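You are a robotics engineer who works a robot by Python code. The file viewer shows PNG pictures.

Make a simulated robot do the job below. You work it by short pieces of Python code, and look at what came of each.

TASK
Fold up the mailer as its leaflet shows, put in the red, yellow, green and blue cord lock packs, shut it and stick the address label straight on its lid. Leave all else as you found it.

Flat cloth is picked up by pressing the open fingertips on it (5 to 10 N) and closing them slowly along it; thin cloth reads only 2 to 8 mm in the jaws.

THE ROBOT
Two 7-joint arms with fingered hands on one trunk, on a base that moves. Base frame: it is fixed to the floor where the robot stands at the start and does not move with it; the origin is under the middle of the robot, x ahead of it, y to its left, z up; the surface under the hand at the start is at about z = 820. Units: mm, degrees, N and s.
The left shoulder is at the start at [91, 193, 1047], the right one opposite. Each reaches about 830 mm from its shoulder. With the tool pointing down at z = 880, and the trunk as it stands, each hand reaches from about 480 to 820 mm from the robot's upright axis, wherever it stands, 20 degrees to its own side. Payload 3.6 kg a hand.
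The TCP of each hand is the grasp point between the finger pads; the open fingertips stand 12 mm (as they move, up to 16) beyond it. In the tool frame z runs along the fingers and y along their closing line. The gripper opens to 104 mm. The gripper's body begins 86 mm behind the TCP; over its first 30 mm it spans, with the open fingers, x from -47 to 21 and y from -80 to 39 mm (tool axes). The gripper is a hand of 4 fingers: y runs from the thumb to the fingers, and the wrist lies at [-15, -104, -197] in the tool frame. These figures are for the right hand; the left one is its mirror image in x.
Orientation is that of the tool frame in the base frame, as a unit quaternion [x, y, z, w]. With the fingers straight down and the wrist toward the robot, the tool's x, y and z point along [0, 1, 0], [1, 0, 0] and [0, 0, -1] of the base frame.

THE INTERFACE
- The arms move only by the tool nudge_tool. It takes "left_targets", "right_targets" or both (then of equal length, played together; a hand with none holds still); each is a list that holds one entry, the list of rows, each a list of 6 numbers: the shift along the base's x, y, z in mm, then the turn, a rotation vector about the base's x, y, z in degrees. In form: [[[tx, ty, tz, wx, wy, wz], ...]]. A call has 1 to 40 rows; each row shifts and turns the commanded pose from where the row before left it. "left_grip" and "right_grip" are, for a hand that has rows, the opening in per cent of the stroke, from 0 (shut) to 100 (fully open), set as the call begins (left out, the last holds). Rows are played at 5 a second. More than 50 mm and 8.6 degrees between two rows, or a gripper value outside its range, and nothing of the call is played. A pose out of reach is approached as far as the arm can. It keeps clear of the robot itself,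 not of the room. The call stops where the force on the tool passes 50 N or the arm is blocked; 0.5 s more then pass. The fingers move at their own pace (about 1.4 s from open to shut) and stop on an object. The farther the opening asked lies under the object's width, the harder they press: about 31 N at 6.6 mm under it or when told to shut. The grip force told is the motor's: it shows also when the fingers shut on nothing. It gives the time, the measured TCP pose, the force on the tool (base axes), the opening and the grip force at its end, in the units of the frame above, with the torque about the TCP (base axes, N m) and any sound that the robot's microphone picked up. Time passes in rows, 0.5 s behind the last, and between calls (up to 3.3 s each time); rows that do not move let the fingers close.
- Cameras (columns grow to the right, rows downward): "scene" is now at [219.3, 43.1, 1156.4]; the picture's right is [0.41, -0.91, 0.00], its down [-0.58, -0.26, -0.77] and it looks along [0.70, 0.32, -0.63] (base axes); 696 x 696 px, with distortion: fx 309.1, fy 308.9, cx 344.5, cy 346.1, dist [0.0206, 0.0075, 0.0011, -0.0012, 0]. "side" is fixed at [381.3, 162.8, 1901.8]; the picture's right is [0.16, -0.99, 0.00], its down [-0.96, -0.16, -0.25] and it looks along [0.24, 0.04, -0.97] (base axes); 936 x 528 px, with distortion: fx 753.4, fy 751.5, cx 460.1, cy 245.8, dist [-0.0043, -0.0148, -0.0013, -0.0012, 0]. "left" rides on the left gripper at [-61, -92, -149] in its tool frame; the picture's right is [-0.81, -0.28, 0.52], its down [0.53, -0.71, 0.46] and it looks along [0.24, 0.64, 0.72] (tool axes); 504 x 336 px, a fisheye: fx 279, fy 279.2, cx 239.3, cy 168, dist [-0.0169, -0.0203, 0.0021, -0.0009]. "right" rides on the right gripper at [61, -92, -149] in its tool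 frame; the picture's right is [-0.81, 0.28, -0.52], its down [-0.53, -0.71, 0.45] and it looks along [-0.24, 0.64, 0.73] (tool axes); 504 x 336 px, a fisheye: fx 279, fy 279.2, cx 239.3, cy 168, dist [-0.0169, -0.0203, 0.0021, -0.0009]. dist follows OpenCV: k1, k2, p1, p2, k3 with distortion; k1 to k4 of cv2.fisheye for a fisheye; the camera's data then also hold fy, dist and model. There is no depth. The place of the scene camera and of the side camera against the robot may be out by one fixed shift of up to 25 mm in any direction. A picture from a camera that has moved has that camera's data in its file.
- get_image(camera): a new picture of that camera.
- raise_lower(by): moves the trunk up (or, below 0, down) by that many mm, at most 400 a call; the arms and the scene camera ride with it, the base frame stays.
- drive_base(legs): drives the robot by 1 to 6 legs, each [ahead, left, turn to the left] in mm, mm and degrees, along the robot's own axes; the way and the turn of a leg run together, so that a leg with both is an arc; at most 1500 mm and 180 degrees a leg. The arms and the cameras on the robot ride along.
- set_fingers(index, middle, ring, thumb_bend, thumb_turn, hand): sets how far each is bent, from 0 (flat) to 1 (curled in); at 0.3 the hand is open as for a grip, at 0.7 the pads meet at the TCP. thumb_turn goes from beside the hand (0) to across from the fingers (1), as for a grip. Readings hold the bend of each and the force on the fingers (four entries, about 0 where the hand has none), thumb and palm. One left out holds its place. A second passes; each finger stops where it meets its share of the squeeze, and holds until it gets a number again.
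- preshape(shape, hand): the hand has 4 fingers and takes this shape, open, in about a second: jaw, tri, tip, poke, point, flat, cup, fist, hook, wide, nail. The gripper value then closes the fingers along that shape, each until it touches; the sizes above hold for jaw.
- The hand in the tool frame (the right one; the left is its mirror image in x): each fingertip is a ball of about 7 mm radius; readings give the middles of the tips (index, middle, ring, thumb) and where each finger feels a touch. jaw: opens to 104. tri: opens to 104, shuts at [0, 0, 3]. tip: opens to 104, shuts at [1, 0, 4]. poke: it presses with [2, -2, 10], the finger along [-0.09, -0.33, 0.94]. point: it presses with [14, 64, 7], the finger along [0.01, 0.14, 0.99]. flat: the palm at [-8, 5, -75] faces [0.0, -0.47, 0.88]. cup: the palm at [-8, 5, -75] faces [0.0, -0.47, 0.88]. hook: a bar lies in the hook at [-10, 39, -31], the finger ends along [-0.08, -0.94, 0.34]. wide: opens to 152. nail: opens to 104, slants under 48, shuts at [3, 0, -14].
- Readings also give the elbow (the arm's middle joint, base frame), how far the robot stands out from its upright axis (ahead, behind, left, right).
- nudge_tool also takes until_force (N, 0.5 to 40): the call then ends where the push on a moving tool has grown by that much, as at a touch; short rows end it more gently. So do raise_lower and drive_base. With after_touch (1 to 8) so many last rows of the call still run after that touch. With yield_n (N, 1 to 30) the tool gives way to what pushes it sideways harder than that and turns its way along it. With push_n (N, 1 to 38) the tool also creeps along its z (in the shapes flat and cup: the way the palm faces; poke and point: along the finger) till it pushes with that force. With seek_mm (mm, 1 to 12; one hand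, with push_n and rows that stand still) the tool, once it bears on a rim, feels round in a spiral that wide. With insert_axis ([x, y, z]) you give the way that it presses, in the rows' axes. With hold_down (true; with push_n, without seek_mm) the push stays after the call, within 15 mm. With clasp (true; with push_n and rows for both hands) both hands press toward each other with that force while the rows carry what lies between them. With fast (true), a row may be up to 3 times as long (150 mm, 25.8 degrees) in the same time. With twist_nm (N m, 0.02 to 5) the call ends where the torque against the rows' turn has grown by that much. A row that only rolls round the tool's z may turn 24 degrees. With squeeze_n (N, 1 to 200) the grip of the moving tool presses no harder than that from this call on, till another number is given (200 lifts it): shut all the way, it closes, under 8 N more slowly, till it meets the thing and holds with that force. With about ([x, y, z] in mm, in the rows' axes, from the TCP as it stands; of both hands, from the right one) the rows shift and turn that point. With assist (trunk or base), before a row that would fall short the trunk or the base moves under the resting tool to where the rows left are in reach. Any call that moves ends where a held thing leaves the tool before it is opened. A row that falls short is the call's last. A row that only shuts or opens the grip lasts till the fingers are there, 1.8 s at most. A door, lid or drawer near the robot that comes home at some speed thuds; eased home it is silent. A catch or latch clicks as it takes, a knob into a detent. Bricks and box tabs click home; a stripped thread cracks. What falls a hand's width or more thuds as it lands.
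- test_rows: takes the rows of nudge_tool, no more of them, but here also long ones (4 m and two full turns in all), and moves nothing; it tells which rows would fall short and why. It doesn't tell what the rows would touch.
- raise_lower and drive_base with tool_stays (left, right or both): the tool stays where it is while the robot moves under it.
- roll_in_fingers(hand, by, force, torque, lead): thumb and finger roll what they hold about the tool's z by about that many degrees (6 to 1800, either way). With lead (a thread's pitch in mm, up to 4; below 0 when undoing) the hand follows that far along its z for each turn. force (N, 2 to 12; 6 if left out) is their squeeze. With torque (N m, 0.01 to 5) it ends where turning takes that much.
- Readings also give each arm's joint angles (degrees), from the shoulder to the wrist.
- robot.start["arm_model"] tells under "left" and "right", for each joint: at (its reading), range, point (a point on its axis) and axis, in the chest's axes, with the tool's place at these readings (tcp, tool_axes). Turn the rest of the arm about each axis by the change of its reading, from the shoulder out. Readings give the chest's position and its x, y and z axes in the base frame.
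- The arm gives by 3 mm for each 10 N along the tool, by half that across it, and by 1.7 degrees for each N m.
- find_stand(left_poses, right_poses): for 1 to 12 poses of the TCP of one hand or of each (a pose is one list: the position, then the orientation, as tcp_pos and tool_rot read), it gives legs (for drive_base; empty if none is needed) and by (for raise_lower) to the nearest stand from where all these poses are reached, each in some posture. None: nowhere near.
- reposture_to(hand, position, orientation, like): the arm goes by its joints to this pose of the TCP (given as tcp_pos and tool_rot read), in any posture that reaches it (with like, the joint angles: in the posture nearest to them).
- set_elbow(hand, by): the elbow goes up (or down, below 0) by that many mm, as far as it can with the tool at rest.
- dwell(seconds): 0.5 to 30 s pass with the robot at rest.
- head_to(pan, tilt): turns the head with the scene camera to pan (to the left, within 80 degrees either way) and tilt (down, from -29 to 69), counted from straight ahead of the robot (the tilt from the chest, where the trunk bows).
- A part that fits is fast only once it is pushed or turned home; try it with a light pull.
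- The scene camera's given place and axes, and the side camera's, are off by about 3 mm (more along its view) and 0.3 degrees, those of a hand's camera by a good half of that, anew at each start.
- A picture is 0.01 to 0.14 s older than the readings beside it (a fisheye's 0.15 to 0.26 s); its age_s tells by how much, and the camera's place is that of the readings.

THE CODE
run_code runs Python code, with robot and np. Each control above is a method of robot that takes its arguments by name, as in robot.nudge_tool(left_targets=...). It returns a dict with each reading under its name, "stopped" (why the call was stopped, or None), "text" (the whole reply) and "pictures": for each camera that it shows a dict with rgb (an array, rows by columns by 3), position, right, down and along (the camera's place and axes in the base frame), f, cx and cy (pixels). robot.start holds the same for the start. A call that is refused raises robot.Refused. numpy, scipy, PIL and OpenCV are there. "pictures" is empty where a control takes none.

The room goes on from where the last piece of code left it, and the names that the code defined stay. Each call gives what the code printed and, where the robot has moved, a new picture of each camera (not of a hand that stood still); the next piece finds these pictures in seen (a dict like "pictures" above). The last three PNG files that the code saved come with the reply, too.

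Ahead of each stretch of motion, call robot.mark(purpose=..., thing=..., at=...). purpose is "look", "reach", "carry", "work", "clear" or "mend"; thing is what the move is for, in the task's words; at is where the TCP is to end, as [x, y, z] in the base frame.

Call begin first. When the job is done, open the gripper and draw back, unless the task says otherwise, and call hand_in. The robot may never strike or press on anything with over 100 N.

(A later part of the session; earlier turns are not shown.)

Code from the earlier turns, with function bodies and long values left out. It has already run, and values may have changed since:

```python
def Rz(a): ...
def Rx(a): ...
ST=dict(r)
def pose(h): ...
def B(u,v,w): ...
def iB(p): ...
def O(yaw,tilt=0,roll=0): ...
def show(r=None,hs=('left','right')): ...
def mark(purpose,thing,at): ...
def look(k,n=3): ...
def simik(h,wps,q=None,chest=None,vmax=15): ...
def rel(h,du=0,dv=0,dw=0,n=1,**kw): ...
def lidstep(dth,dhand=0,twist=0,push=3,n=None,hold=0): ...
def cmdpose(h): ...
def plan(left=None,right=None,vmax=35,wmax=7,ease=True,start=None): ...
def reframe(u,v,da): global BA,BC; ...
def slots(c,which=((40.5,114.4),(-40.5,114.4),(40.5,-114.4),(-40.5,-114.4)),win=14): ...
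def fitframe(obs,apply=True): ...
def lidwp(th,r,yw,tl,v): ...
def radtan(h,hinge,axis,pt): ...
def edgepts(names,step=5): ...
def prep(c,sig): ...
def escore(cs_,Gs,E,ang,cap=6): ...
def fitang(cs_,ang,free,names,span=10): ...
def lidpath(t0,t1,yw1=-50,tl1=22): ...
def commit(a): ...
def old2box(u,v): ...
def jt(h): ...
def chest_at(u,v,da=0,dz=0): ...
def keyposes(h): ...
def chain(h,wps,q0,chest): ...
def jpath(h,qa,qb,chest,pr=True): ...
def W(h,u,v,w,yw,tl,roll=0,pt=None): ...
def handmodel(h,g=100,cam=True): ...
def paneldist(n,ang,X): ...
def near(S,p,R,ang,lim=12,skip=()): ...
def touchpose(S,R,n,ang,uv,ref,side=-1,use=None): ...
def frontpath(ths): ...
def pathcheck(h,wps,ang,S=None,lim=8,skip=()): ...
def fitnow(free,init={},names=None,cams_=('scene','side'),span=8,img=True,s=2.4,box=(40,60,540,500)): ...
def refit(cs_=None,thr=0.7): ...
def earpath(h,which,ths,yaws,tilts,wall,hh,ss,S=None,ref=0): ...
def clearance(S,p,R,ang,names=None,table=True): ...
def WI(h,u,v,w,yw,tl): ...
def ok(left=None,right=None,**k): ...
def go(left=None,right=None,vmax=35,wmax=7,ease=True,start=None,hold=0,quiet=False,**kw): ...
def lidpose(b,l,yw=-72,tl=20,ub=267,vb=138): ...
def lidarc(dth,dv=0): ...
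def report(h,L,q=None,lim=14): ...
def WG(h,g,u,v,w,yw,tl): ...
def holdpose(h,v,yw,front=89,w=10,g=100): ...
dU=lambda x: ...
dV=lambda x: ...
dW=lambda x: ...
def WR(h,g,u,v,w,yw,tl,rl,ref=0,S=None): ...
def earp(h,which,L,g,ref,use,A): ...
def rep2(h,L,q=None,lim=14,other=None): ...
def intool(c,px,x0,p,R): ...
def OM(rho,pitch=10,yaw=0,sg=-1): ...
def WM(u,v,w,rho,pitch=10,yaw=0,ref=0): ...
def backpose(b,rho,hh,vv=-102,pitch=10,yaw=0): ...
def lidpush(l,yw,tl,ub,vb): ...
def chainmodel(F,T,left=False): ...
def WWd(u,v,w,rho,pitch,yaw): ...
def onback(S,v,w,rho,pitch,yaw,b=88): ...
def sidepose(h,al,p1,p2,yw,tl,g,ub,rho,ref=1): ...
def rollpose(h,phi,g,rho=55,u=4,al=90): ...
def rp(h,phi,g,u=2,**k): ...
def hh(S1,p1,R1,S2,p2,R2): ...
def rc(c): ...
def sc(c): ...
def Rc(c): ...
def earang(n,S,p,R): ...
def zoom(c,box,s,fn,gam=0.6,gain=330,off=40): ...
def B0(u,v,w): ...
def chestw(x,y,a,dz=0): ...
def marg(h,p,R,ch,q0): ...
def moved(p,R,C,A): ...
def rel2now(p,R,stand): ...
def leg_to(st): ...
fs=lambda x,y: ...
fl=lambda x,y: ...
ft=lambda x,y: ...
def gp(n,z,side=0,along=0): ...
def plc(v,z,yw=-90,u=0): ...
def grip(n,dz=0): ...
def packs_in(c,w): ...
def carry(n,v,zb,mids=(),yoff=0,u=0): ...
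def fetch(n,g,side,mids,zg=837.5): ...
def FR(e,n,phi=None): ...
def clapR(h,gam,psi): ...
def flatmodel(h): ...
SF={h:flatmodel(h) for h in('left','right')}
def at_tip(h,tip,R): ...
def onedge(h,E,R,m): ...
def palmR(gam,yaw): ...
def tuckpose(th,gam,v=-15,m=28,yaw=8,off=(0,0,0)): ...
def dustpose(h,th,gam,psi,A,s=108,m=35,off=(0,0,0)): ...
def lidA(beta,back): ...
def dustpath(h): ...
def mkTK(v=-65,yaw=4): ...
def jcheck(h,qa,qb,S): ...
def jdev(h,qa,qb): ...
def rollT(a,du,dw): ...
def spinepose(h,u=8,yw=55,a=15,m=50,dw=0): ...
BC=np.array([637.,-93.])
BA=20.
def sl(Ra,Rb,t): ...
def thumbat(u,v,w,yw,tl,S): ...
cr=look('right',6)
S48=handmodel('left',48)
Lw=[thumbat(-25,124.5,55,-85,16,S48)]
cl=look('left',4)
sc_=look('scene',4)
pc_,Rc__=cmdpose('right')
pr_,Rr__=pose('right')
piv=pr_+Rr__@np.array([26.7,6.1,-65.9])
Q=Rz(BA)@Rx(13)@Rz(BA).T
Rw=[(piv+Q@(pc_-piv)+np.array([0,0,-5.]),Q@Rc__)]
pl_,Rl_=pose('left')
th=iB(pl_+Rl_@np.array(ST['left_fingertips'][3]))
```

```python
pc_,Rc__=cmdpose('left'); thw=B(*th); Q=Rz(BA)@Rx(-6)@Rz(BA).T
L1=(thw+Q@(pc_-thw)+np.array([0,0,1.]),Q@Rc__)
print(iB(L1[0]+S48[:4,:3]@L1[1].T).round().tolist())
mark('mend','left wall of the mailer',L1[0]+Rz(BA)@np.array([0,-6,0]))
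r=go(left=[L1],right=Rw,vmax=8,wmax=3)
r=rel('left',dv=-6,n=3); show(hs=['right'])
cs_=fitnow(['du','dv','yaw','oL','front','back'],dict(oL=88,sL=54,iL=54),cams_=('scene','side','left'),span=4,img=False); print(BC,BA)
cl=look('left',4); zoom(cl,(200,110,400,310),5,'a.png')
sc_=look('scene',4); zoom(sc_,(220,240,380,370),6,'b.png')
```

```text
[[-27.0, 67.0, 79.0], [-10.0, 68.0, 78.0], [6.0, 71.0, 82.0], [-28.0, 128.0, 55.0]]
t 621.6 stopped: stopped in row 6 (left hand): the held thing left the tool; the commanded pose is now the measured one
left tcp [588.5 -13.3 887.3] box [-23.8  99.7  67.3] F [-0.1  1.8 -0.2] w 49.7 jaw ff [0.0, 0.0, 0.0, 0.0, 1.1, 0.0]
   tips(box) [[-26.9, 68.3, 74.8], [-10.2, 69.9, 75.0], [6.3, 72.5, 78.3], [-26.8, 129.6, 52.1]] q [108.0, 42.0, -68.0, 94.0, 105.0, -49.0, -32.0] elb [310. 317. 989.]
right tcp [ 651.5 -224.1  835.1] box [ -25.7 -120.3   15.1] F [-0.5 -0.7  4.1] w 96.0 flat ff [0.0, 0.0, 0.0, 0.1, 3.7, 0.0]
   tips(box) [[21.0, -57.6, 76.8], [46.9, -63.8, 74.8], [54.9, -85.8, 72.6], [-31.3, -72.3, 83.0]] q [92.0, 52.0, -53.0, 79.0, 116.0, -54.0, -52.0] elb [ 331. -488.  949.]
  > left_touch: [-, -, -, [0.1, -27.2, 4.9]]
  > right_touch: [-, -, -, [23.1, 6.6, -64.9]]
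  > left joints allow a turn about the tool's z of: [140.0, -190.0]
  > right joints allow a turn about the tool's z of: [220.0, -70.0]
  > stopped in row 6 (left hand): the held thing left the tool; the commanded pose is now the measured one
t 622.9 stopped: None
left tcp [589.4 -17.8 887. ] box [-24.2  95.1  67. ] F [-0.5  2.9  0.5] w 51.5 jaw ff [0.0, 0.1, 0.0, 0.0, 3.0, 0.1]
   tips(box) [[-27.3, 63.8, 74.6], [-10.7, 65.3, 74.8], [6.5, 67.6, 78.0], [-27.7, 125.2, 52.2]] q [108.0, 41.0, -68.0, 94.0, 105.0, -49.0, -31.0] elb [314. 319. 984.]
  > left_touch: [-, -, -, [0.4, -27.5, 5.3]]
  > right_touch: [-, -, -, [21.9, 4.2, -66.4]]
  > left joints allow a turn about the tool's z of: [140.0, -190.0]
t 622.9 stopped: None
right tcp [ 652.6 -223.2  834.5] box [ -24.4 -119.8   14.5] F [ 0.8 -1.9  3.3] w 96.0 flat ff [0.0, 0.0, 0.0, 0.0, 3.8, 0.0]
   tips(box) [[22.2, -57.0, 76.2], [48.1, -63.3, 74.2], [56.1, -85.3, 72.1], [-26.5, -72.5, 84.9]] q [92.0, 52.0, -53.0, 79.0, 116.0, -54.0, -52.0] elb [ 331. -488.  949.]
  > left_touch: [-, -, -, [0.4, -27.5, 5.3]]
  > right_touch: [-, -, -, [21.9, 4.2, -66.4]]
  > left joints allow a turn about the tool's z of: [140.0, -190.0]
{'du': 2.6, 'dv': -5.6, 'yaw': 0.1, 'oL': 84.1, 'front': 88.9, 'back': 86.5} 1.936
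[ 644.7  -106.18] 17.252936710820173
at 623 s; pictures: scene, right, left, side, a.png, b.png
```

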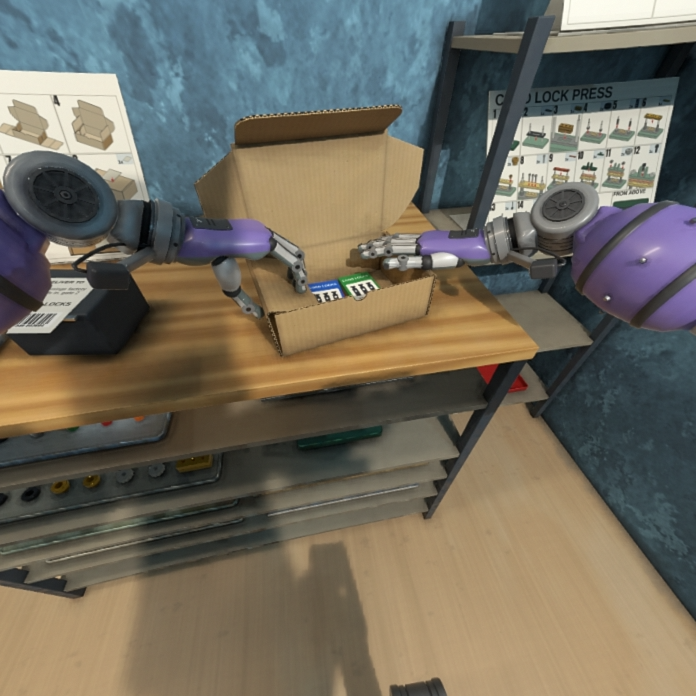

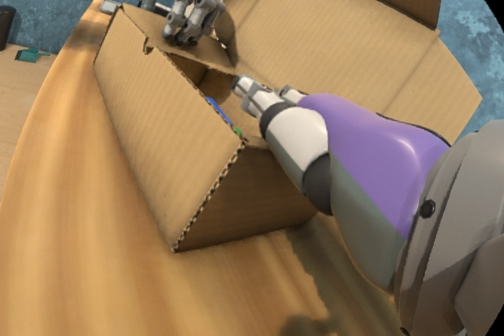

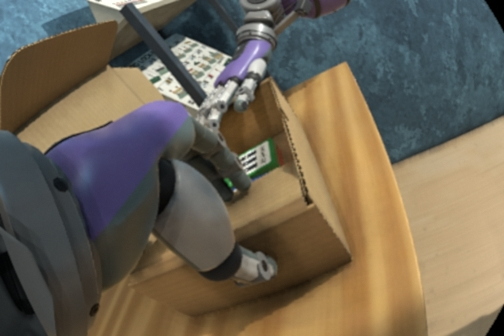

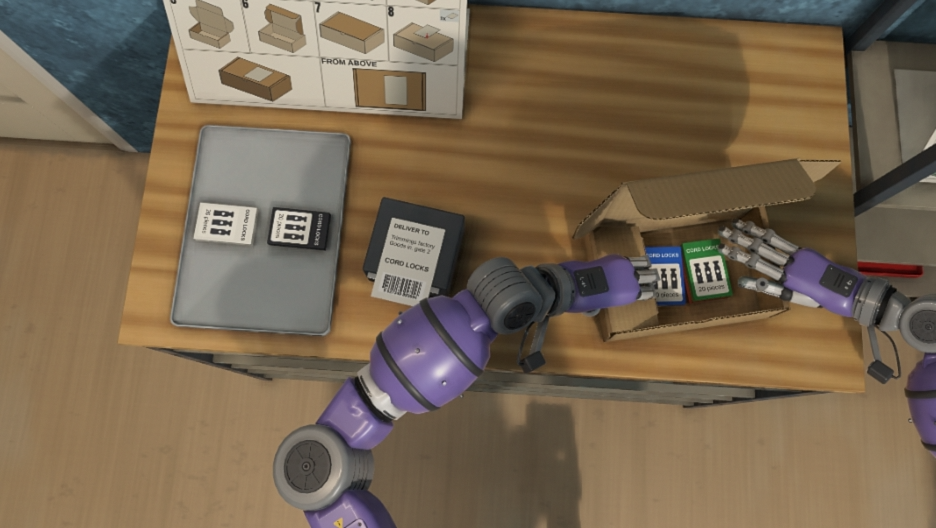

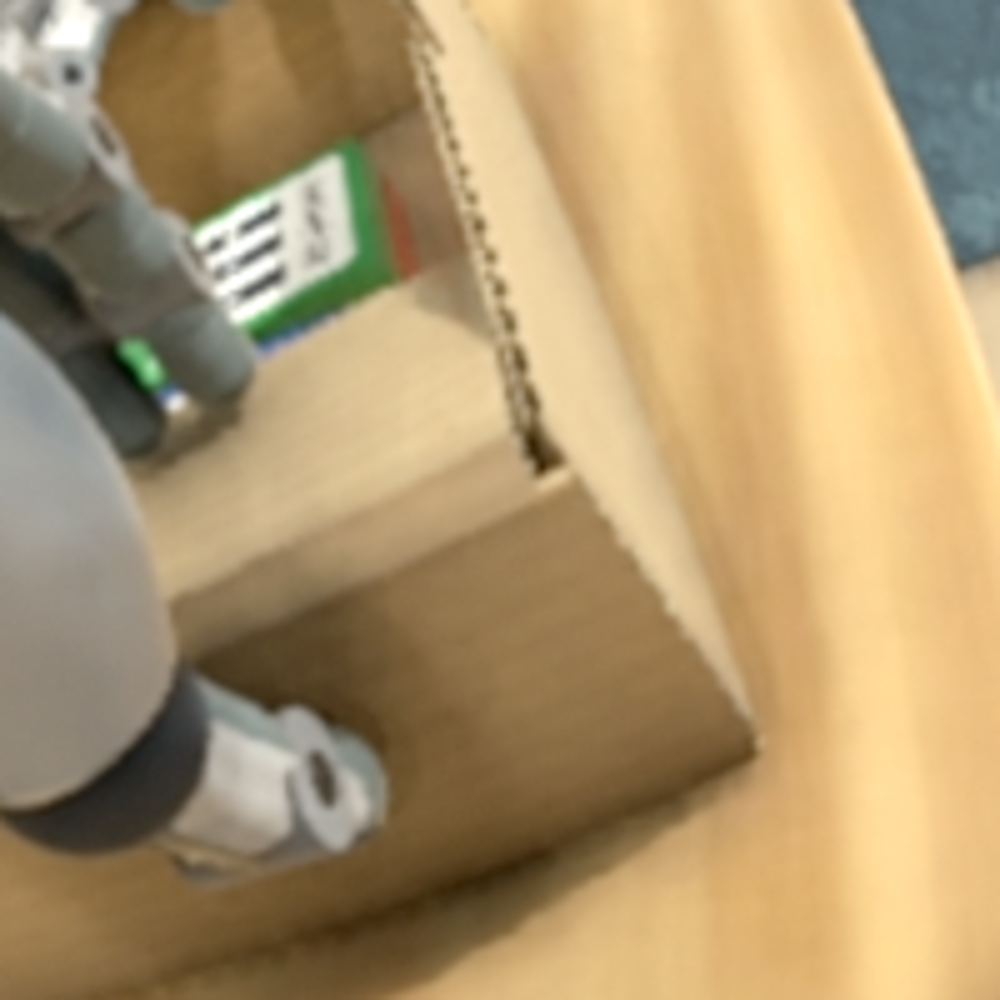

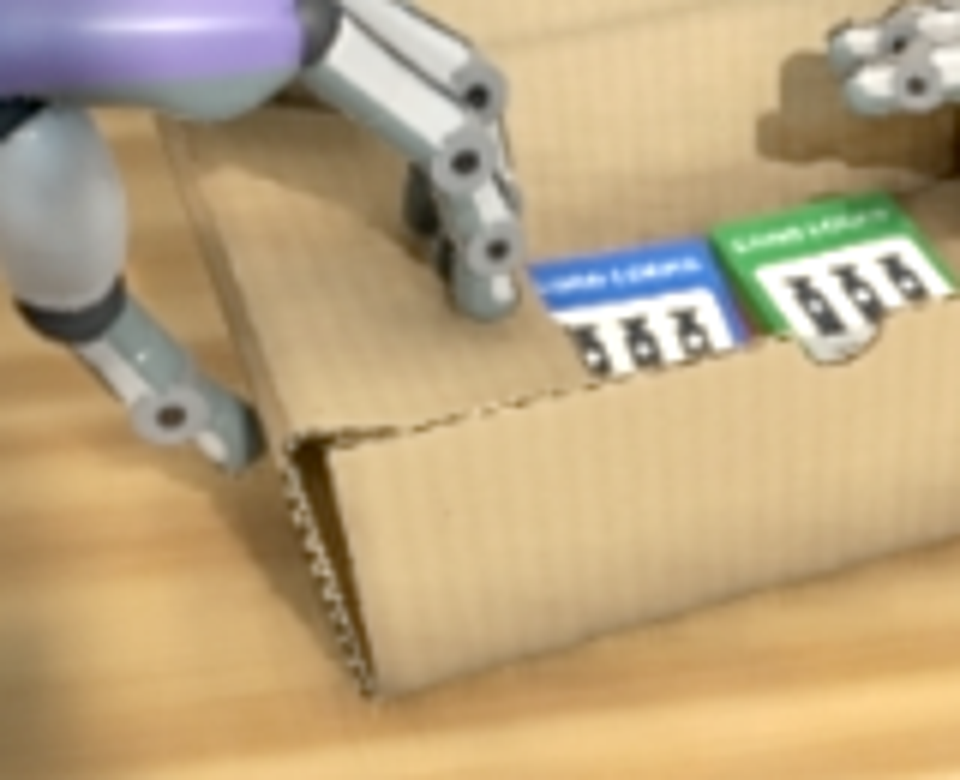

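```python
mark('mend','right wall of the mailer',pose('right')[0]-np.array([0,0,5.]))
r=rel('right',dw=-14,n=5,until_force=15)
mark('mend','left wall of the mailer',pose('left')[0]+Rz(BA)@np.array([0,-5,0]))
r=rel('left',dv=-6,n=3); show(hs=['right'])
cs_=fitnow(['du','dv','yaw','oL','front','back'],dict(oL=88,sL=54,iL=54),cams_=('scene','side','left'),span=4,img=False); print(BC,BA)
cl=look('left',4); zoom(cl,(200,110,400,310),5,'a.png')
sc_=look('scene',4); zoom(sc_,(220,240,380,370),6,'b.png')
```

```text
t 624.5 stopped: stopped in row 5 (right hand): the force on the tool changed by as much as was asked; the commanded pose now lies on the row's line, as far along as the tool got
right tcp [ 653.6 -224.1  834.8] box [ -26.5 -115.3   14.8] F [ 2.  -1.1  4. ] w 96.0 flat ff [0.0, 0.0, 0.0, 0.0, 4.1, 0.0]
   tips(box) [[20.7, -53.1, 76.7], [46.6, -59.5, 74.5], [54.5, -81.5, 72.2], [-30.3, -68.9, 84.5]] q [92.0, 52.0, -52.0, 78.0, 116.0, -55.0, -52.0] elb [ 333. -482.  952.]
  > left_touch: [-, [15.2, 30.7, 12.2], -, [-0.5, -25.6, 5.1]]
  > right_touch: [-, -, -, [26.3, 2.9, -65.9]]
  > right joints allow a turn about the tool's z of: [220.0, -70.0]
  > stopped in row 5 (right hand): the force on the tool changed by as much as was asked; the commanded pose now lies on the row's line, as far along as the tool got
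t 625.7 stopped: None
left tcp [591.1 -24.7 887. ] box [-27.   93.7  67. ] F [1.5 2.5 0.4] w 50.7 jaw ff [0.0, 0.0, 0.1, 0.0, 2.8, 0.1]
   tips(box) [[-30.3, 62.4, 74.5], [-13.7, 63.8, 74.8], [3.5, 66.0, 78.1], [-29.2, 125.1, 52.1]] q [108.0, 40.0, -68.0, 93.0, 104.0, -48.0, -31.0] elb [316. 313. 989.]
  > left_touch: [-, -, -, [0.5, -28.0, 4.6]]
  > right_touch: [-, -, -, [20.8, 4.1, -65.6]]
  > left joints allow a turn about the tool's z of: [140.0, -190.0]
t 625.7 stopped: None
right tcp [ 651.2 -223.4  832.7] box [ -28.6 -113.9   12.7] F [-1.4 -0.7  4.3] w 96.0 flat ff [0.0, 0.1, 0.1, 0.0, 3.9, 0.1]
   tips(box) [[18.3, -51.7, 74.8], [44.2, -58.0, 72.8], [52.1, -80.0, 70.5], [-31.0, -67.0, 82.4]] q [92.0, 52.0, -52.0, 79.0, 116.0, -54.0, -52.0] elb [ 330. -489.  951.]
  > left_touch: [-, -, -, [0.5, -28.0, 4.6]]
  > right_touch: [-, -, -, [20.8, 4.1, -65.6]]
  > left joints allow a turn about the tool's z of: [140.0, -190.0]
{'du': -0.3, 'dv': -5.1, 'yaw': -0.4, 'oL': 85.8, 'front': 88.9, 'back': 86.5} 1.919
[ 645.91 -111.11] 16.898717119378762
at 626 s; pictures: scene, left, side, a.png, b.png
```

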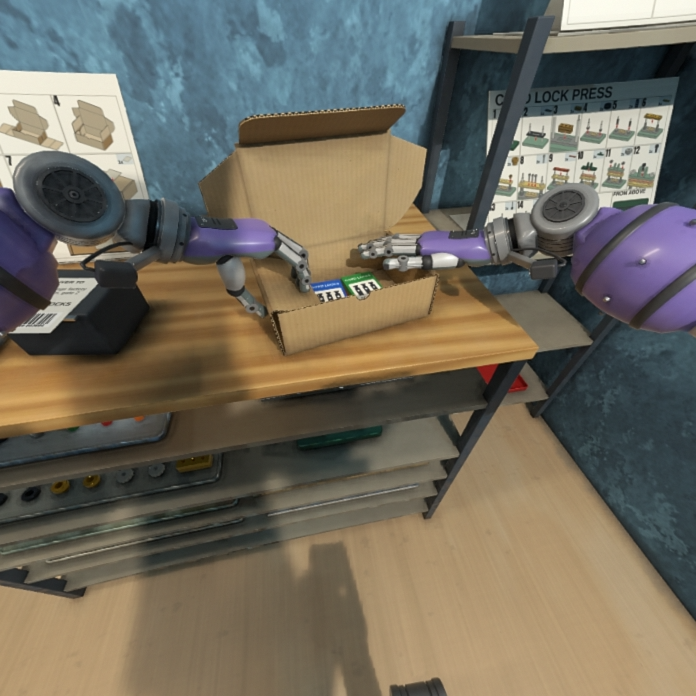

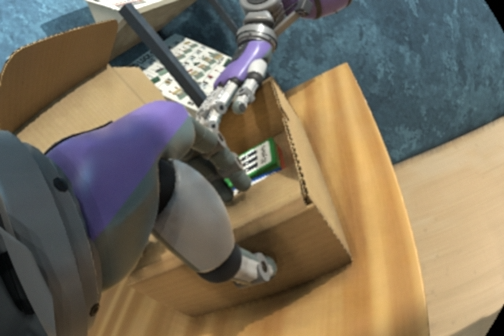

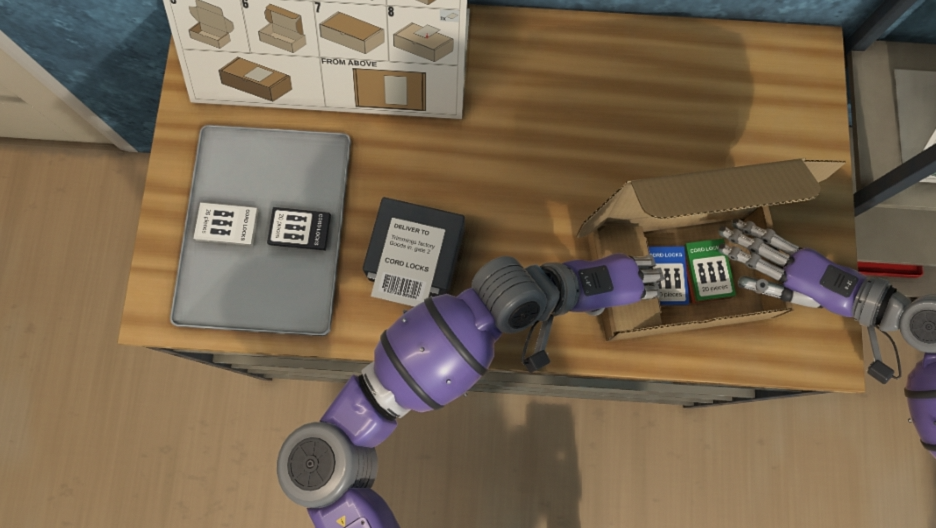

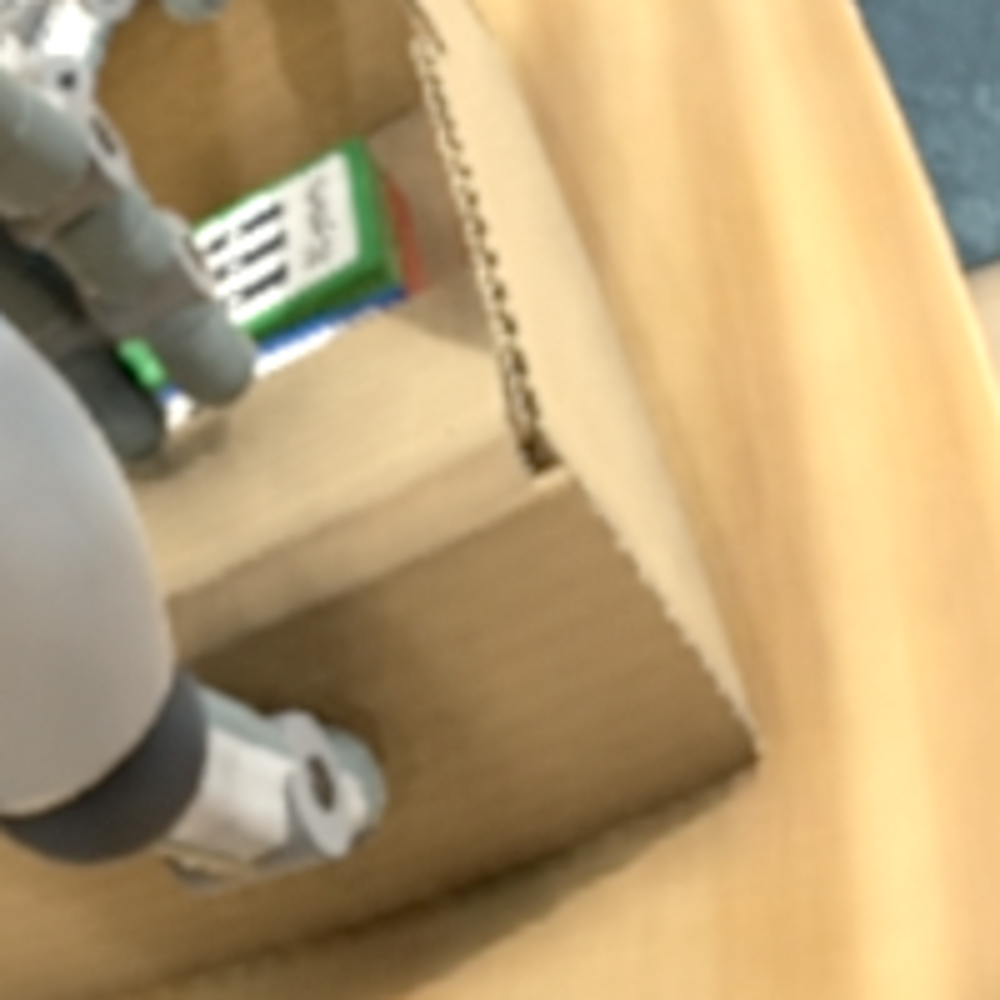

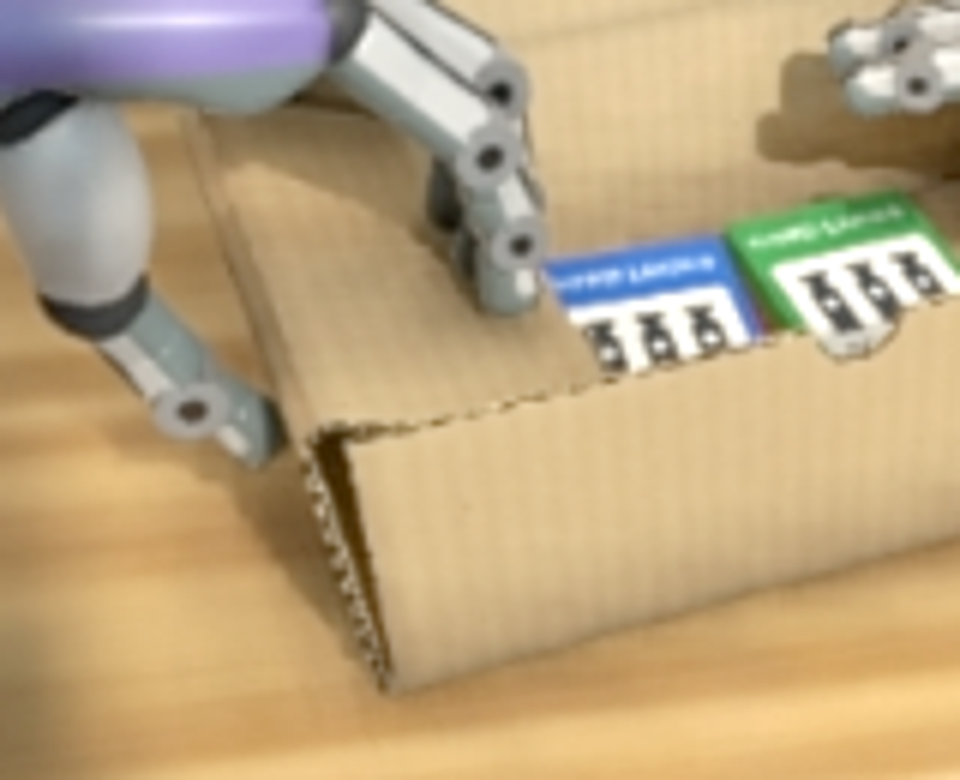

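```python
mark('mend','right wall of the mailer',pose('right')[0]-np.array([0,0,5.]))
r=rel('right',dw=-8,n=3)
UB=-12
L=[rp('left',ph_,48,u=UB,rho=r_) for ph_,r_ in((118,52),(130,53),(141,55))]
report('left',L,lim=10)
```

```text
t 626.8 stopped: None
right tcp [ 654.4 -223.2  832.7] box [ -24.5 -109.7   12.7] F [ 3.2 -3.8 15. ] w 96.0 flat ff [0.0, 0.0, 0.0, 0.0, 15.0, 0.0]
   tips(box) [[22.5, -47.4, 74.7], [48.4, -53.7, 72.5], [56.3, -75.7, 70.2], [-23.9, -66.2, 83.3]] q [92.0, 52.0, -52.0, 78.0, 116.0, -55.0, -52.0] elb [ 331. -492.  953.]
  > left_touch: [-, -, -, [-2.0, -28.3, 5.0]]
  > right_touch: [-, -, -, [23.7, 2.3, -69.2]]
  > right joints allow a turn about the tool's z of: [30.0, -70.0]
(90, 59.0, 59.0) [-29, 64, 65] [-12, 64, 64] [-27, 128, 58] 8.0 [112, 32, -66, 87, 95, -66, -26] 0.0 [349. 276. 997.] {'eFL': (2, 3), 'oL': (0, 3), 'sL': (6, 23), 'iL': (0, 1)}
(90, 65.0, 65.0) [-29, 67, 53] [-12, 67, 53] [-26, 132, 49] 8.0 [111, 31, -66, 86, 94, -68, -26] 0.0 [350. 273. 994.] {'eFL': (6, 3), 'oL': (4, 3), 'iL': (0, 1)}
(90, 70.5, 70.5) [-29, 72, 43] [-12, 72, 42] [-26, 136, 41] 8.0 [110, 31, -66, 86, 92, -69, -26] 0.0 [350. 272. 991.] {'oL': (9, 3), 'iL': (0, 1)}
at 627 s; pictures: scene, side
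```

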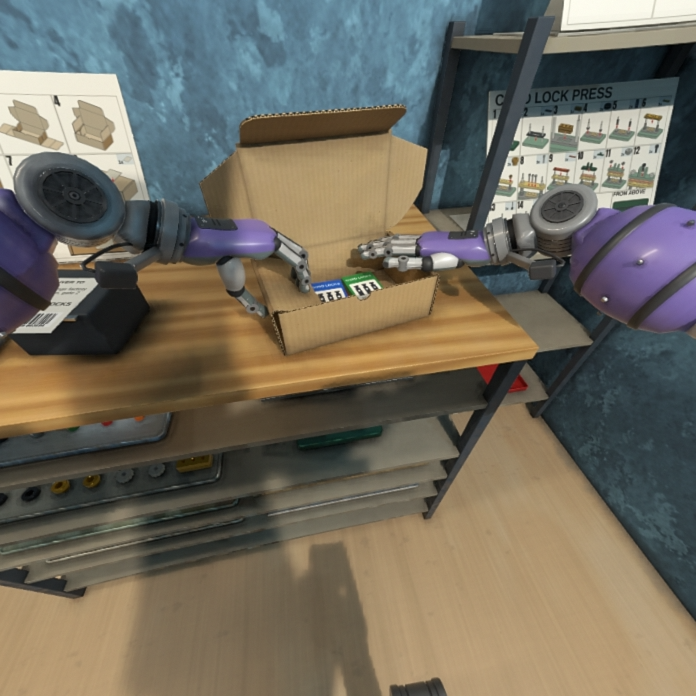

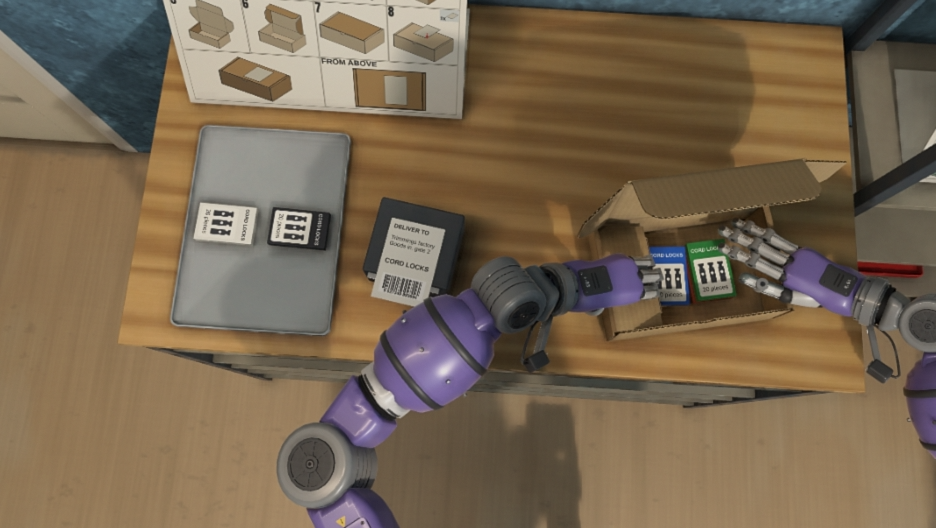

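```python
S36=handmodel('left',36)
Lw=[thumbat(-28,124.5,55,-86,10,S48),thumbat(-28,126,50,-87,4,S48)]
print([iB(p+R@S48[1,:3]).round().tolist() for p,R in Lw])
mark('mend','left wall of the mailer',Lw[-1][0])
r=go(left=Lw,vmax=5,wmax=2.5)
if max(r['left_finger forces'][:3])<5:
    Lw=[thumbat(-28,127,44,-87,2,S36),thumbat(-28,130,38,-88,1,S36)]
    print([iB(p+R@S36[1,:3]).round().tolist() for p,R in Lw])
    r=go(left=Lw,vmax=5,wmax=2.5,left_grip=36)
show(hs=['right'])
cl=look('left',4); zoom(cl,(150,60,400,310),4,'a.png')
sc_=look('scene',4); zoom(sc_,(220,240,380,370),6,'b.png')
zoom(look('right',4),(100,0,360,200),4,'c.png')
```

```text
[[-13.0, 61.0, 65.0], [-14.0, 62.0, 53.0]]
t 629.1 stopped: None
left tcp [594.6 -27.5 875.8] box [-24.8  94.9  55.8] F [1.  5.7 3.2] w 48.7 jaw ff [0.0, 0.4, 0.1, 0.1, 6.0, 0.0]
   tips(box) [[-29.5, 62.9, 54.1], [-12.8, 63.5, 54.5], [4.5, 63.8, 58.0], [-26.3, 127.4, 51.4]] q [117.0, 32.0, -75.0, 86.0, 99.0, -62.0, -26.0] elb [ 356.  276. 1020.]
  > left_touch: [-, [14.7, 31.0, 12.0], -, [0.2, -26.4, 3.5]]
  > right_touch: [-, -, -, [21.7, 2.4, -69.4]]
  > left joints allow a turn about the tool's z of: [70.0, -200.0]
[[-14.0, 75.0, 44.0], [-15.0, 78.0, 37.0]]
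t 630.6 stopped: None
left tcp [590.5 -20.3 861.9] box [-26.6 103.   41.9] F [-0.7  1.2  1.4] w 32.9 jaw ff [0.7, 0.1, 0.1, 0.0, 2.0, 0.0]
   tips(box) [[-31.8, 82.5, 38.7], [-14.9, 80.1, 39.0], [0.6, 79.4, 42.1], [-26.1, 124.7, 38.8]] q [117.0, 32.0, -76.0, 85.0, 98.0, -64.0, -27.0] elb [ 353.  274. 1016.]
  > left_touch: [[-4.8, 15.0, 6.2], -, -, [0.1, -14.9, 1.9]]
  > right_touch: [-, -, -, [22.2, 1.7, -69.2]]
  > left joints allow a turn about the tool's z of: [70.0, -200.0]
t 630.6 stopped: None
right tcp [ 654.2 -223.7  832.6] box [ -24.8 -110.1   12.6] F [ 0.3 -4.1 15. ] w 96.0 flat ff [0.0, 0.0, 0.1, 0.0, 14.9, 0.1]
   tips(box) [[21.9, -47.8, 74.7], [47.8, -54.1, 72.6], [55.8, -76.0, 70.3], [-24.3, -65.8, 83.6]] q [92.0, 52.0, -52.0, 78.0, 116.0, -55.0, -52.0] elb [ 332. -489.  950.]
  > left_touch: [[-4.8, 15.0, 6.2], -, -, [0.1, -14.9, 1.9]]
  > right_touch: [-, -, -, [22.2, 1.7, -69.2]]
  > left joints allow a turn about the tool's z of: [70.0, -200.0]
at 631 s; pictures: scene, left, side, a.png, b.png, c.png
```

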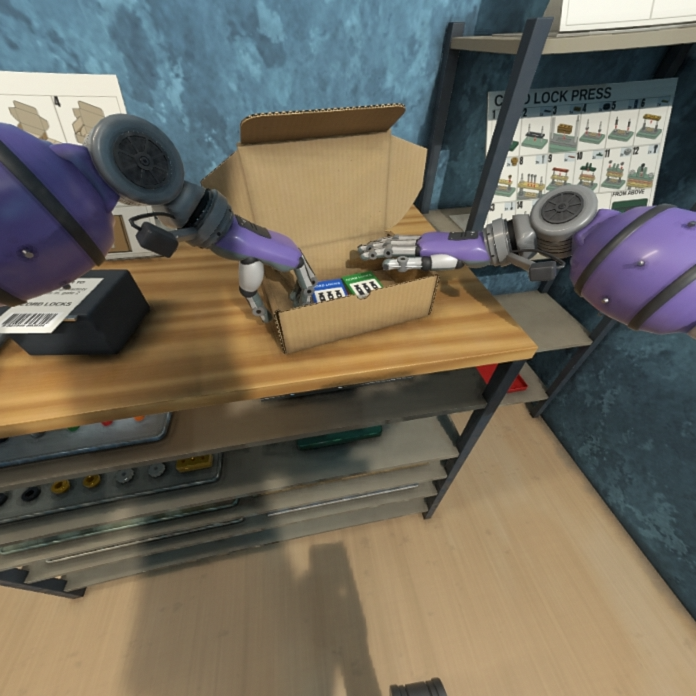

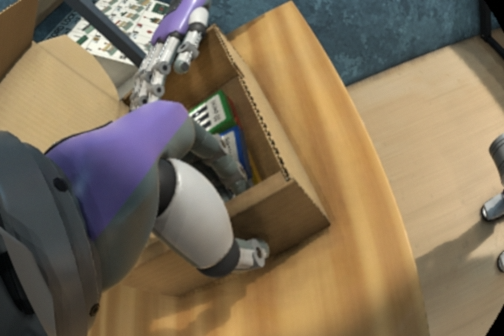

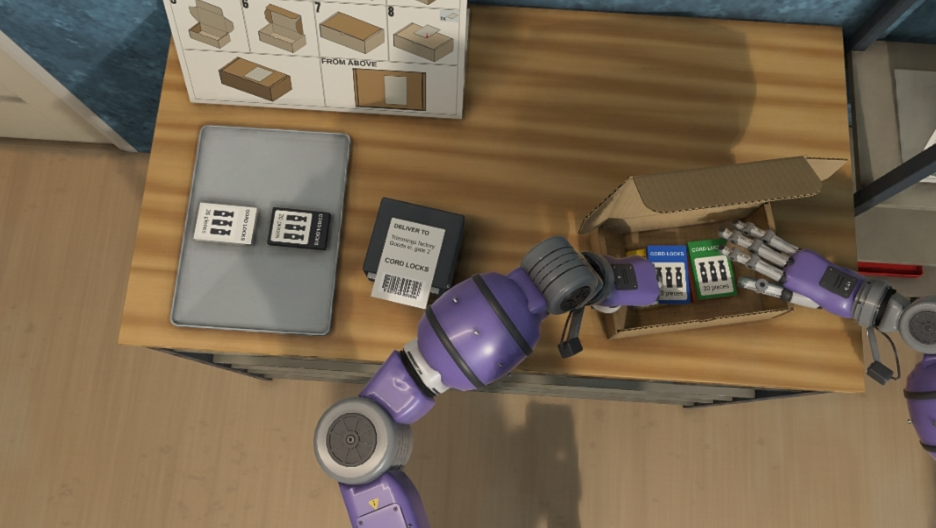

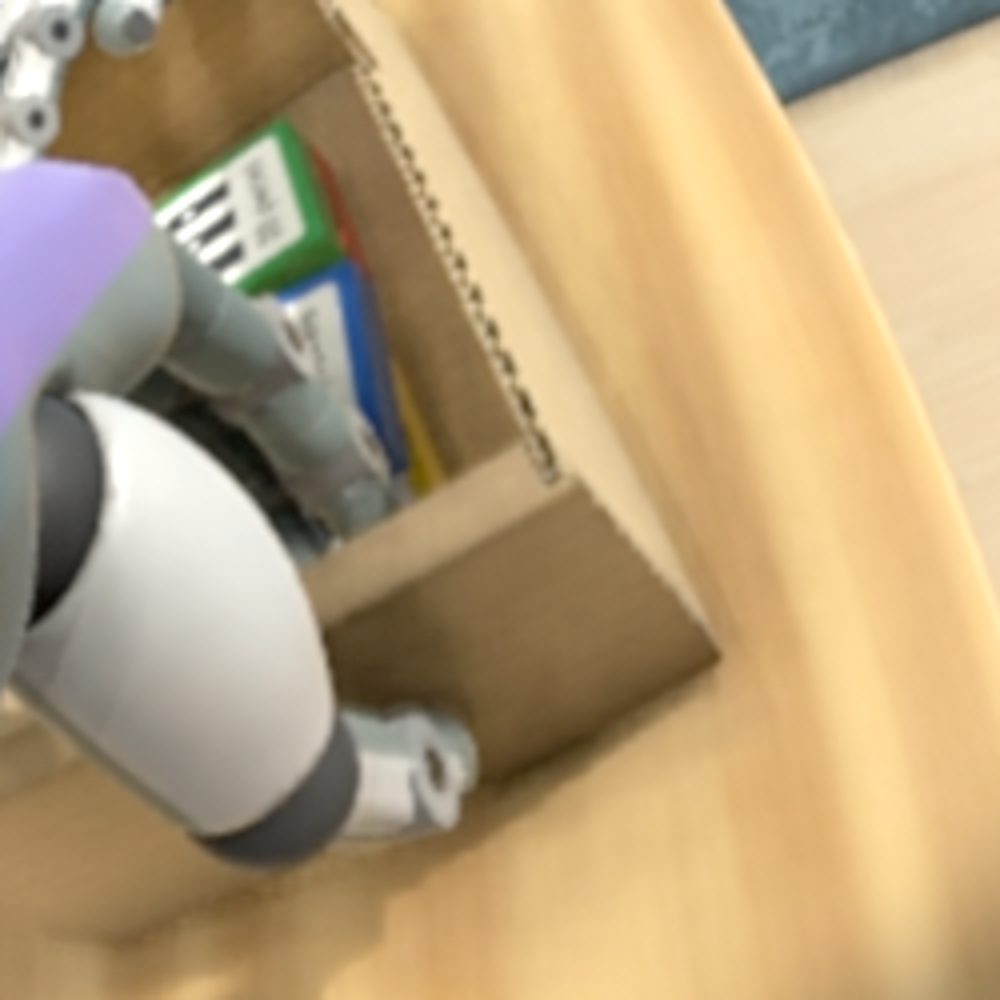

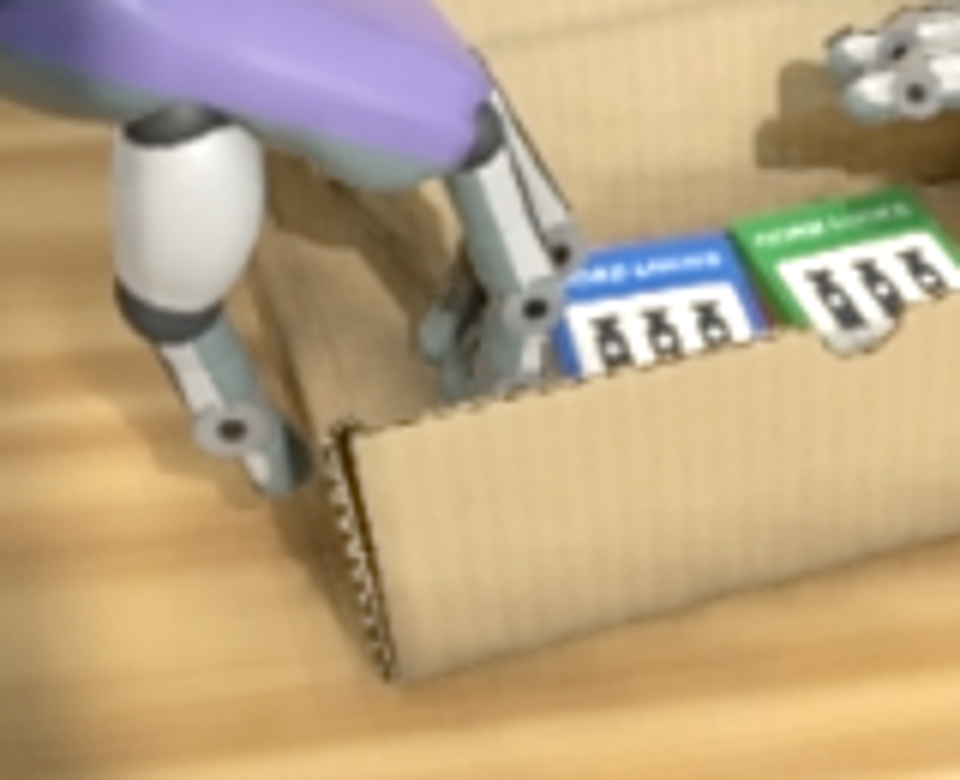

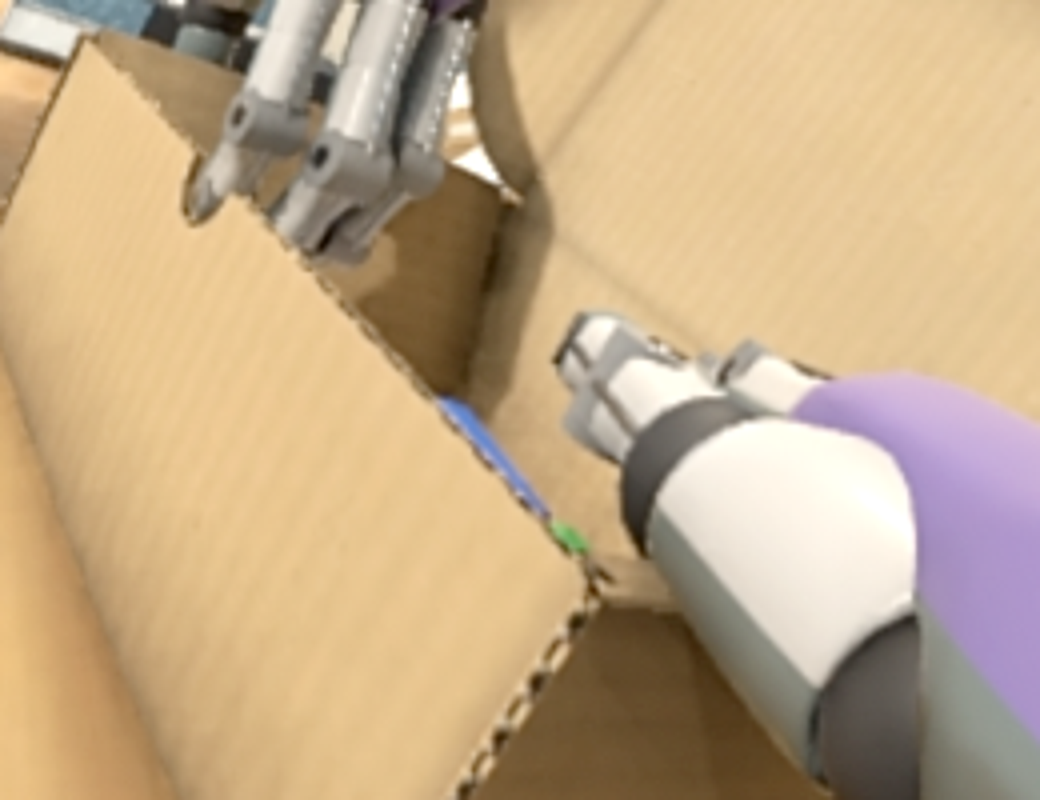

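```python
cs_=fitnow(['du','dv','yaw','front','back'],dict(oL=89,sL=76,iL=76),cams_=('scene','side','left'),span=4,img=False); print(BC,BA)
pl_,Rl_=pose('left'); th=iB(pl_+Rl_@np.array(ST['left_fingertips'][3])); print('thumb',th.round(1))
vw=th[1]-7.5-4   # middle of the double wall
mark('mend','left wall of the mailer',B(-22,vw,29))
r=go(left=[(B(-24,vw-5,35),O(-88.5,0.5))],vmax=6,left_grip=20)
r=go(left=[(B(-22,vw,29),O(-89,0))],vmax=6,left_grip=0,squeeze_n=20,hold=2)
cl=look('left',4); zoom(cl,(150,60,400,310),4,'a.png')
sc_=look('scene',4); zoom(sc_,(220,240,380,370),6,'b.png')
zoom(look('right',4),(100,0,360,200),4,'c.png')
```

```text
{'du': 0.2, 'dv': -2.7, 'yaw': -0.4, 'front': 89.0, 'back': 85.5} 1.875
[ 646.83 -113.62] 16.449012069978597
thumb [-27.3 127.1  38.8]
t 631.8 stopped: None
left tcp [589.4 -11.8 856.2] box [-26.3 113.9  36.2] F [-1.5  7.2  3.6] w 23.6 jaw ff [2.0, 0.1, 0.1, 0.1, 9.9, 0.0]
   tips(box) [[-31.1, 103.9, 35.3], [-14.6, 100.6, 35.9], [0.4, 93.4, 37.4], [-28.0, 126.0, 35.5]] q [116.0, 32.0, -76.0, 85.0, 98.0, -65.0, -29.0] elb [ 351.  275. 1014.]
  > left_touch: [[-6.1, 4.9, 2.2], -, -, [-1.3, -7.2, 0.3]]
  > right_touch: [-, -, -, [20.3, 2.0, -69.3]]
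  > left joints allow a turn about the tool's z of: [70.0, -200.0]
t 633.2 stopped: None
left tcp [591.5  -9.5 854.6] box [-23.6 115.5  34.6] F [-4.5  7.9 10.4] w 15.7 jaw ff [6.4, 1.8, 0.1, 0.0, 15.9, 0.0]
   tips(box) [[-28.9, 106.5, 32.5], [-12.4, 105.3, 33.3], [3.7, 102.0, 35.5], [-25.0, 125.2, 33.7]] q [116.0, 32.0, -76.0, 83.0, 99.0, -66.0, -31.0] elb [ 350.  274. 1014.]
  > left_mean force: [-6.15, 6.7, 10.86]
  > left_touch: [[-5.8, 3.8, 2.3], [11.3, 4.3, 1.2], -, [-1.0, -4.6, 0.4]]
  > right_mean force: [0.51, -4.33, 13.84]
  > right_touch: [-, -, -, [21.3, 1.9, -69.3]]
  > left joints allow a turn about the tool's z of: [70.0, -200.0]
at 633 s; pictures: scene, left, side, a.png, b.png, c.png
```

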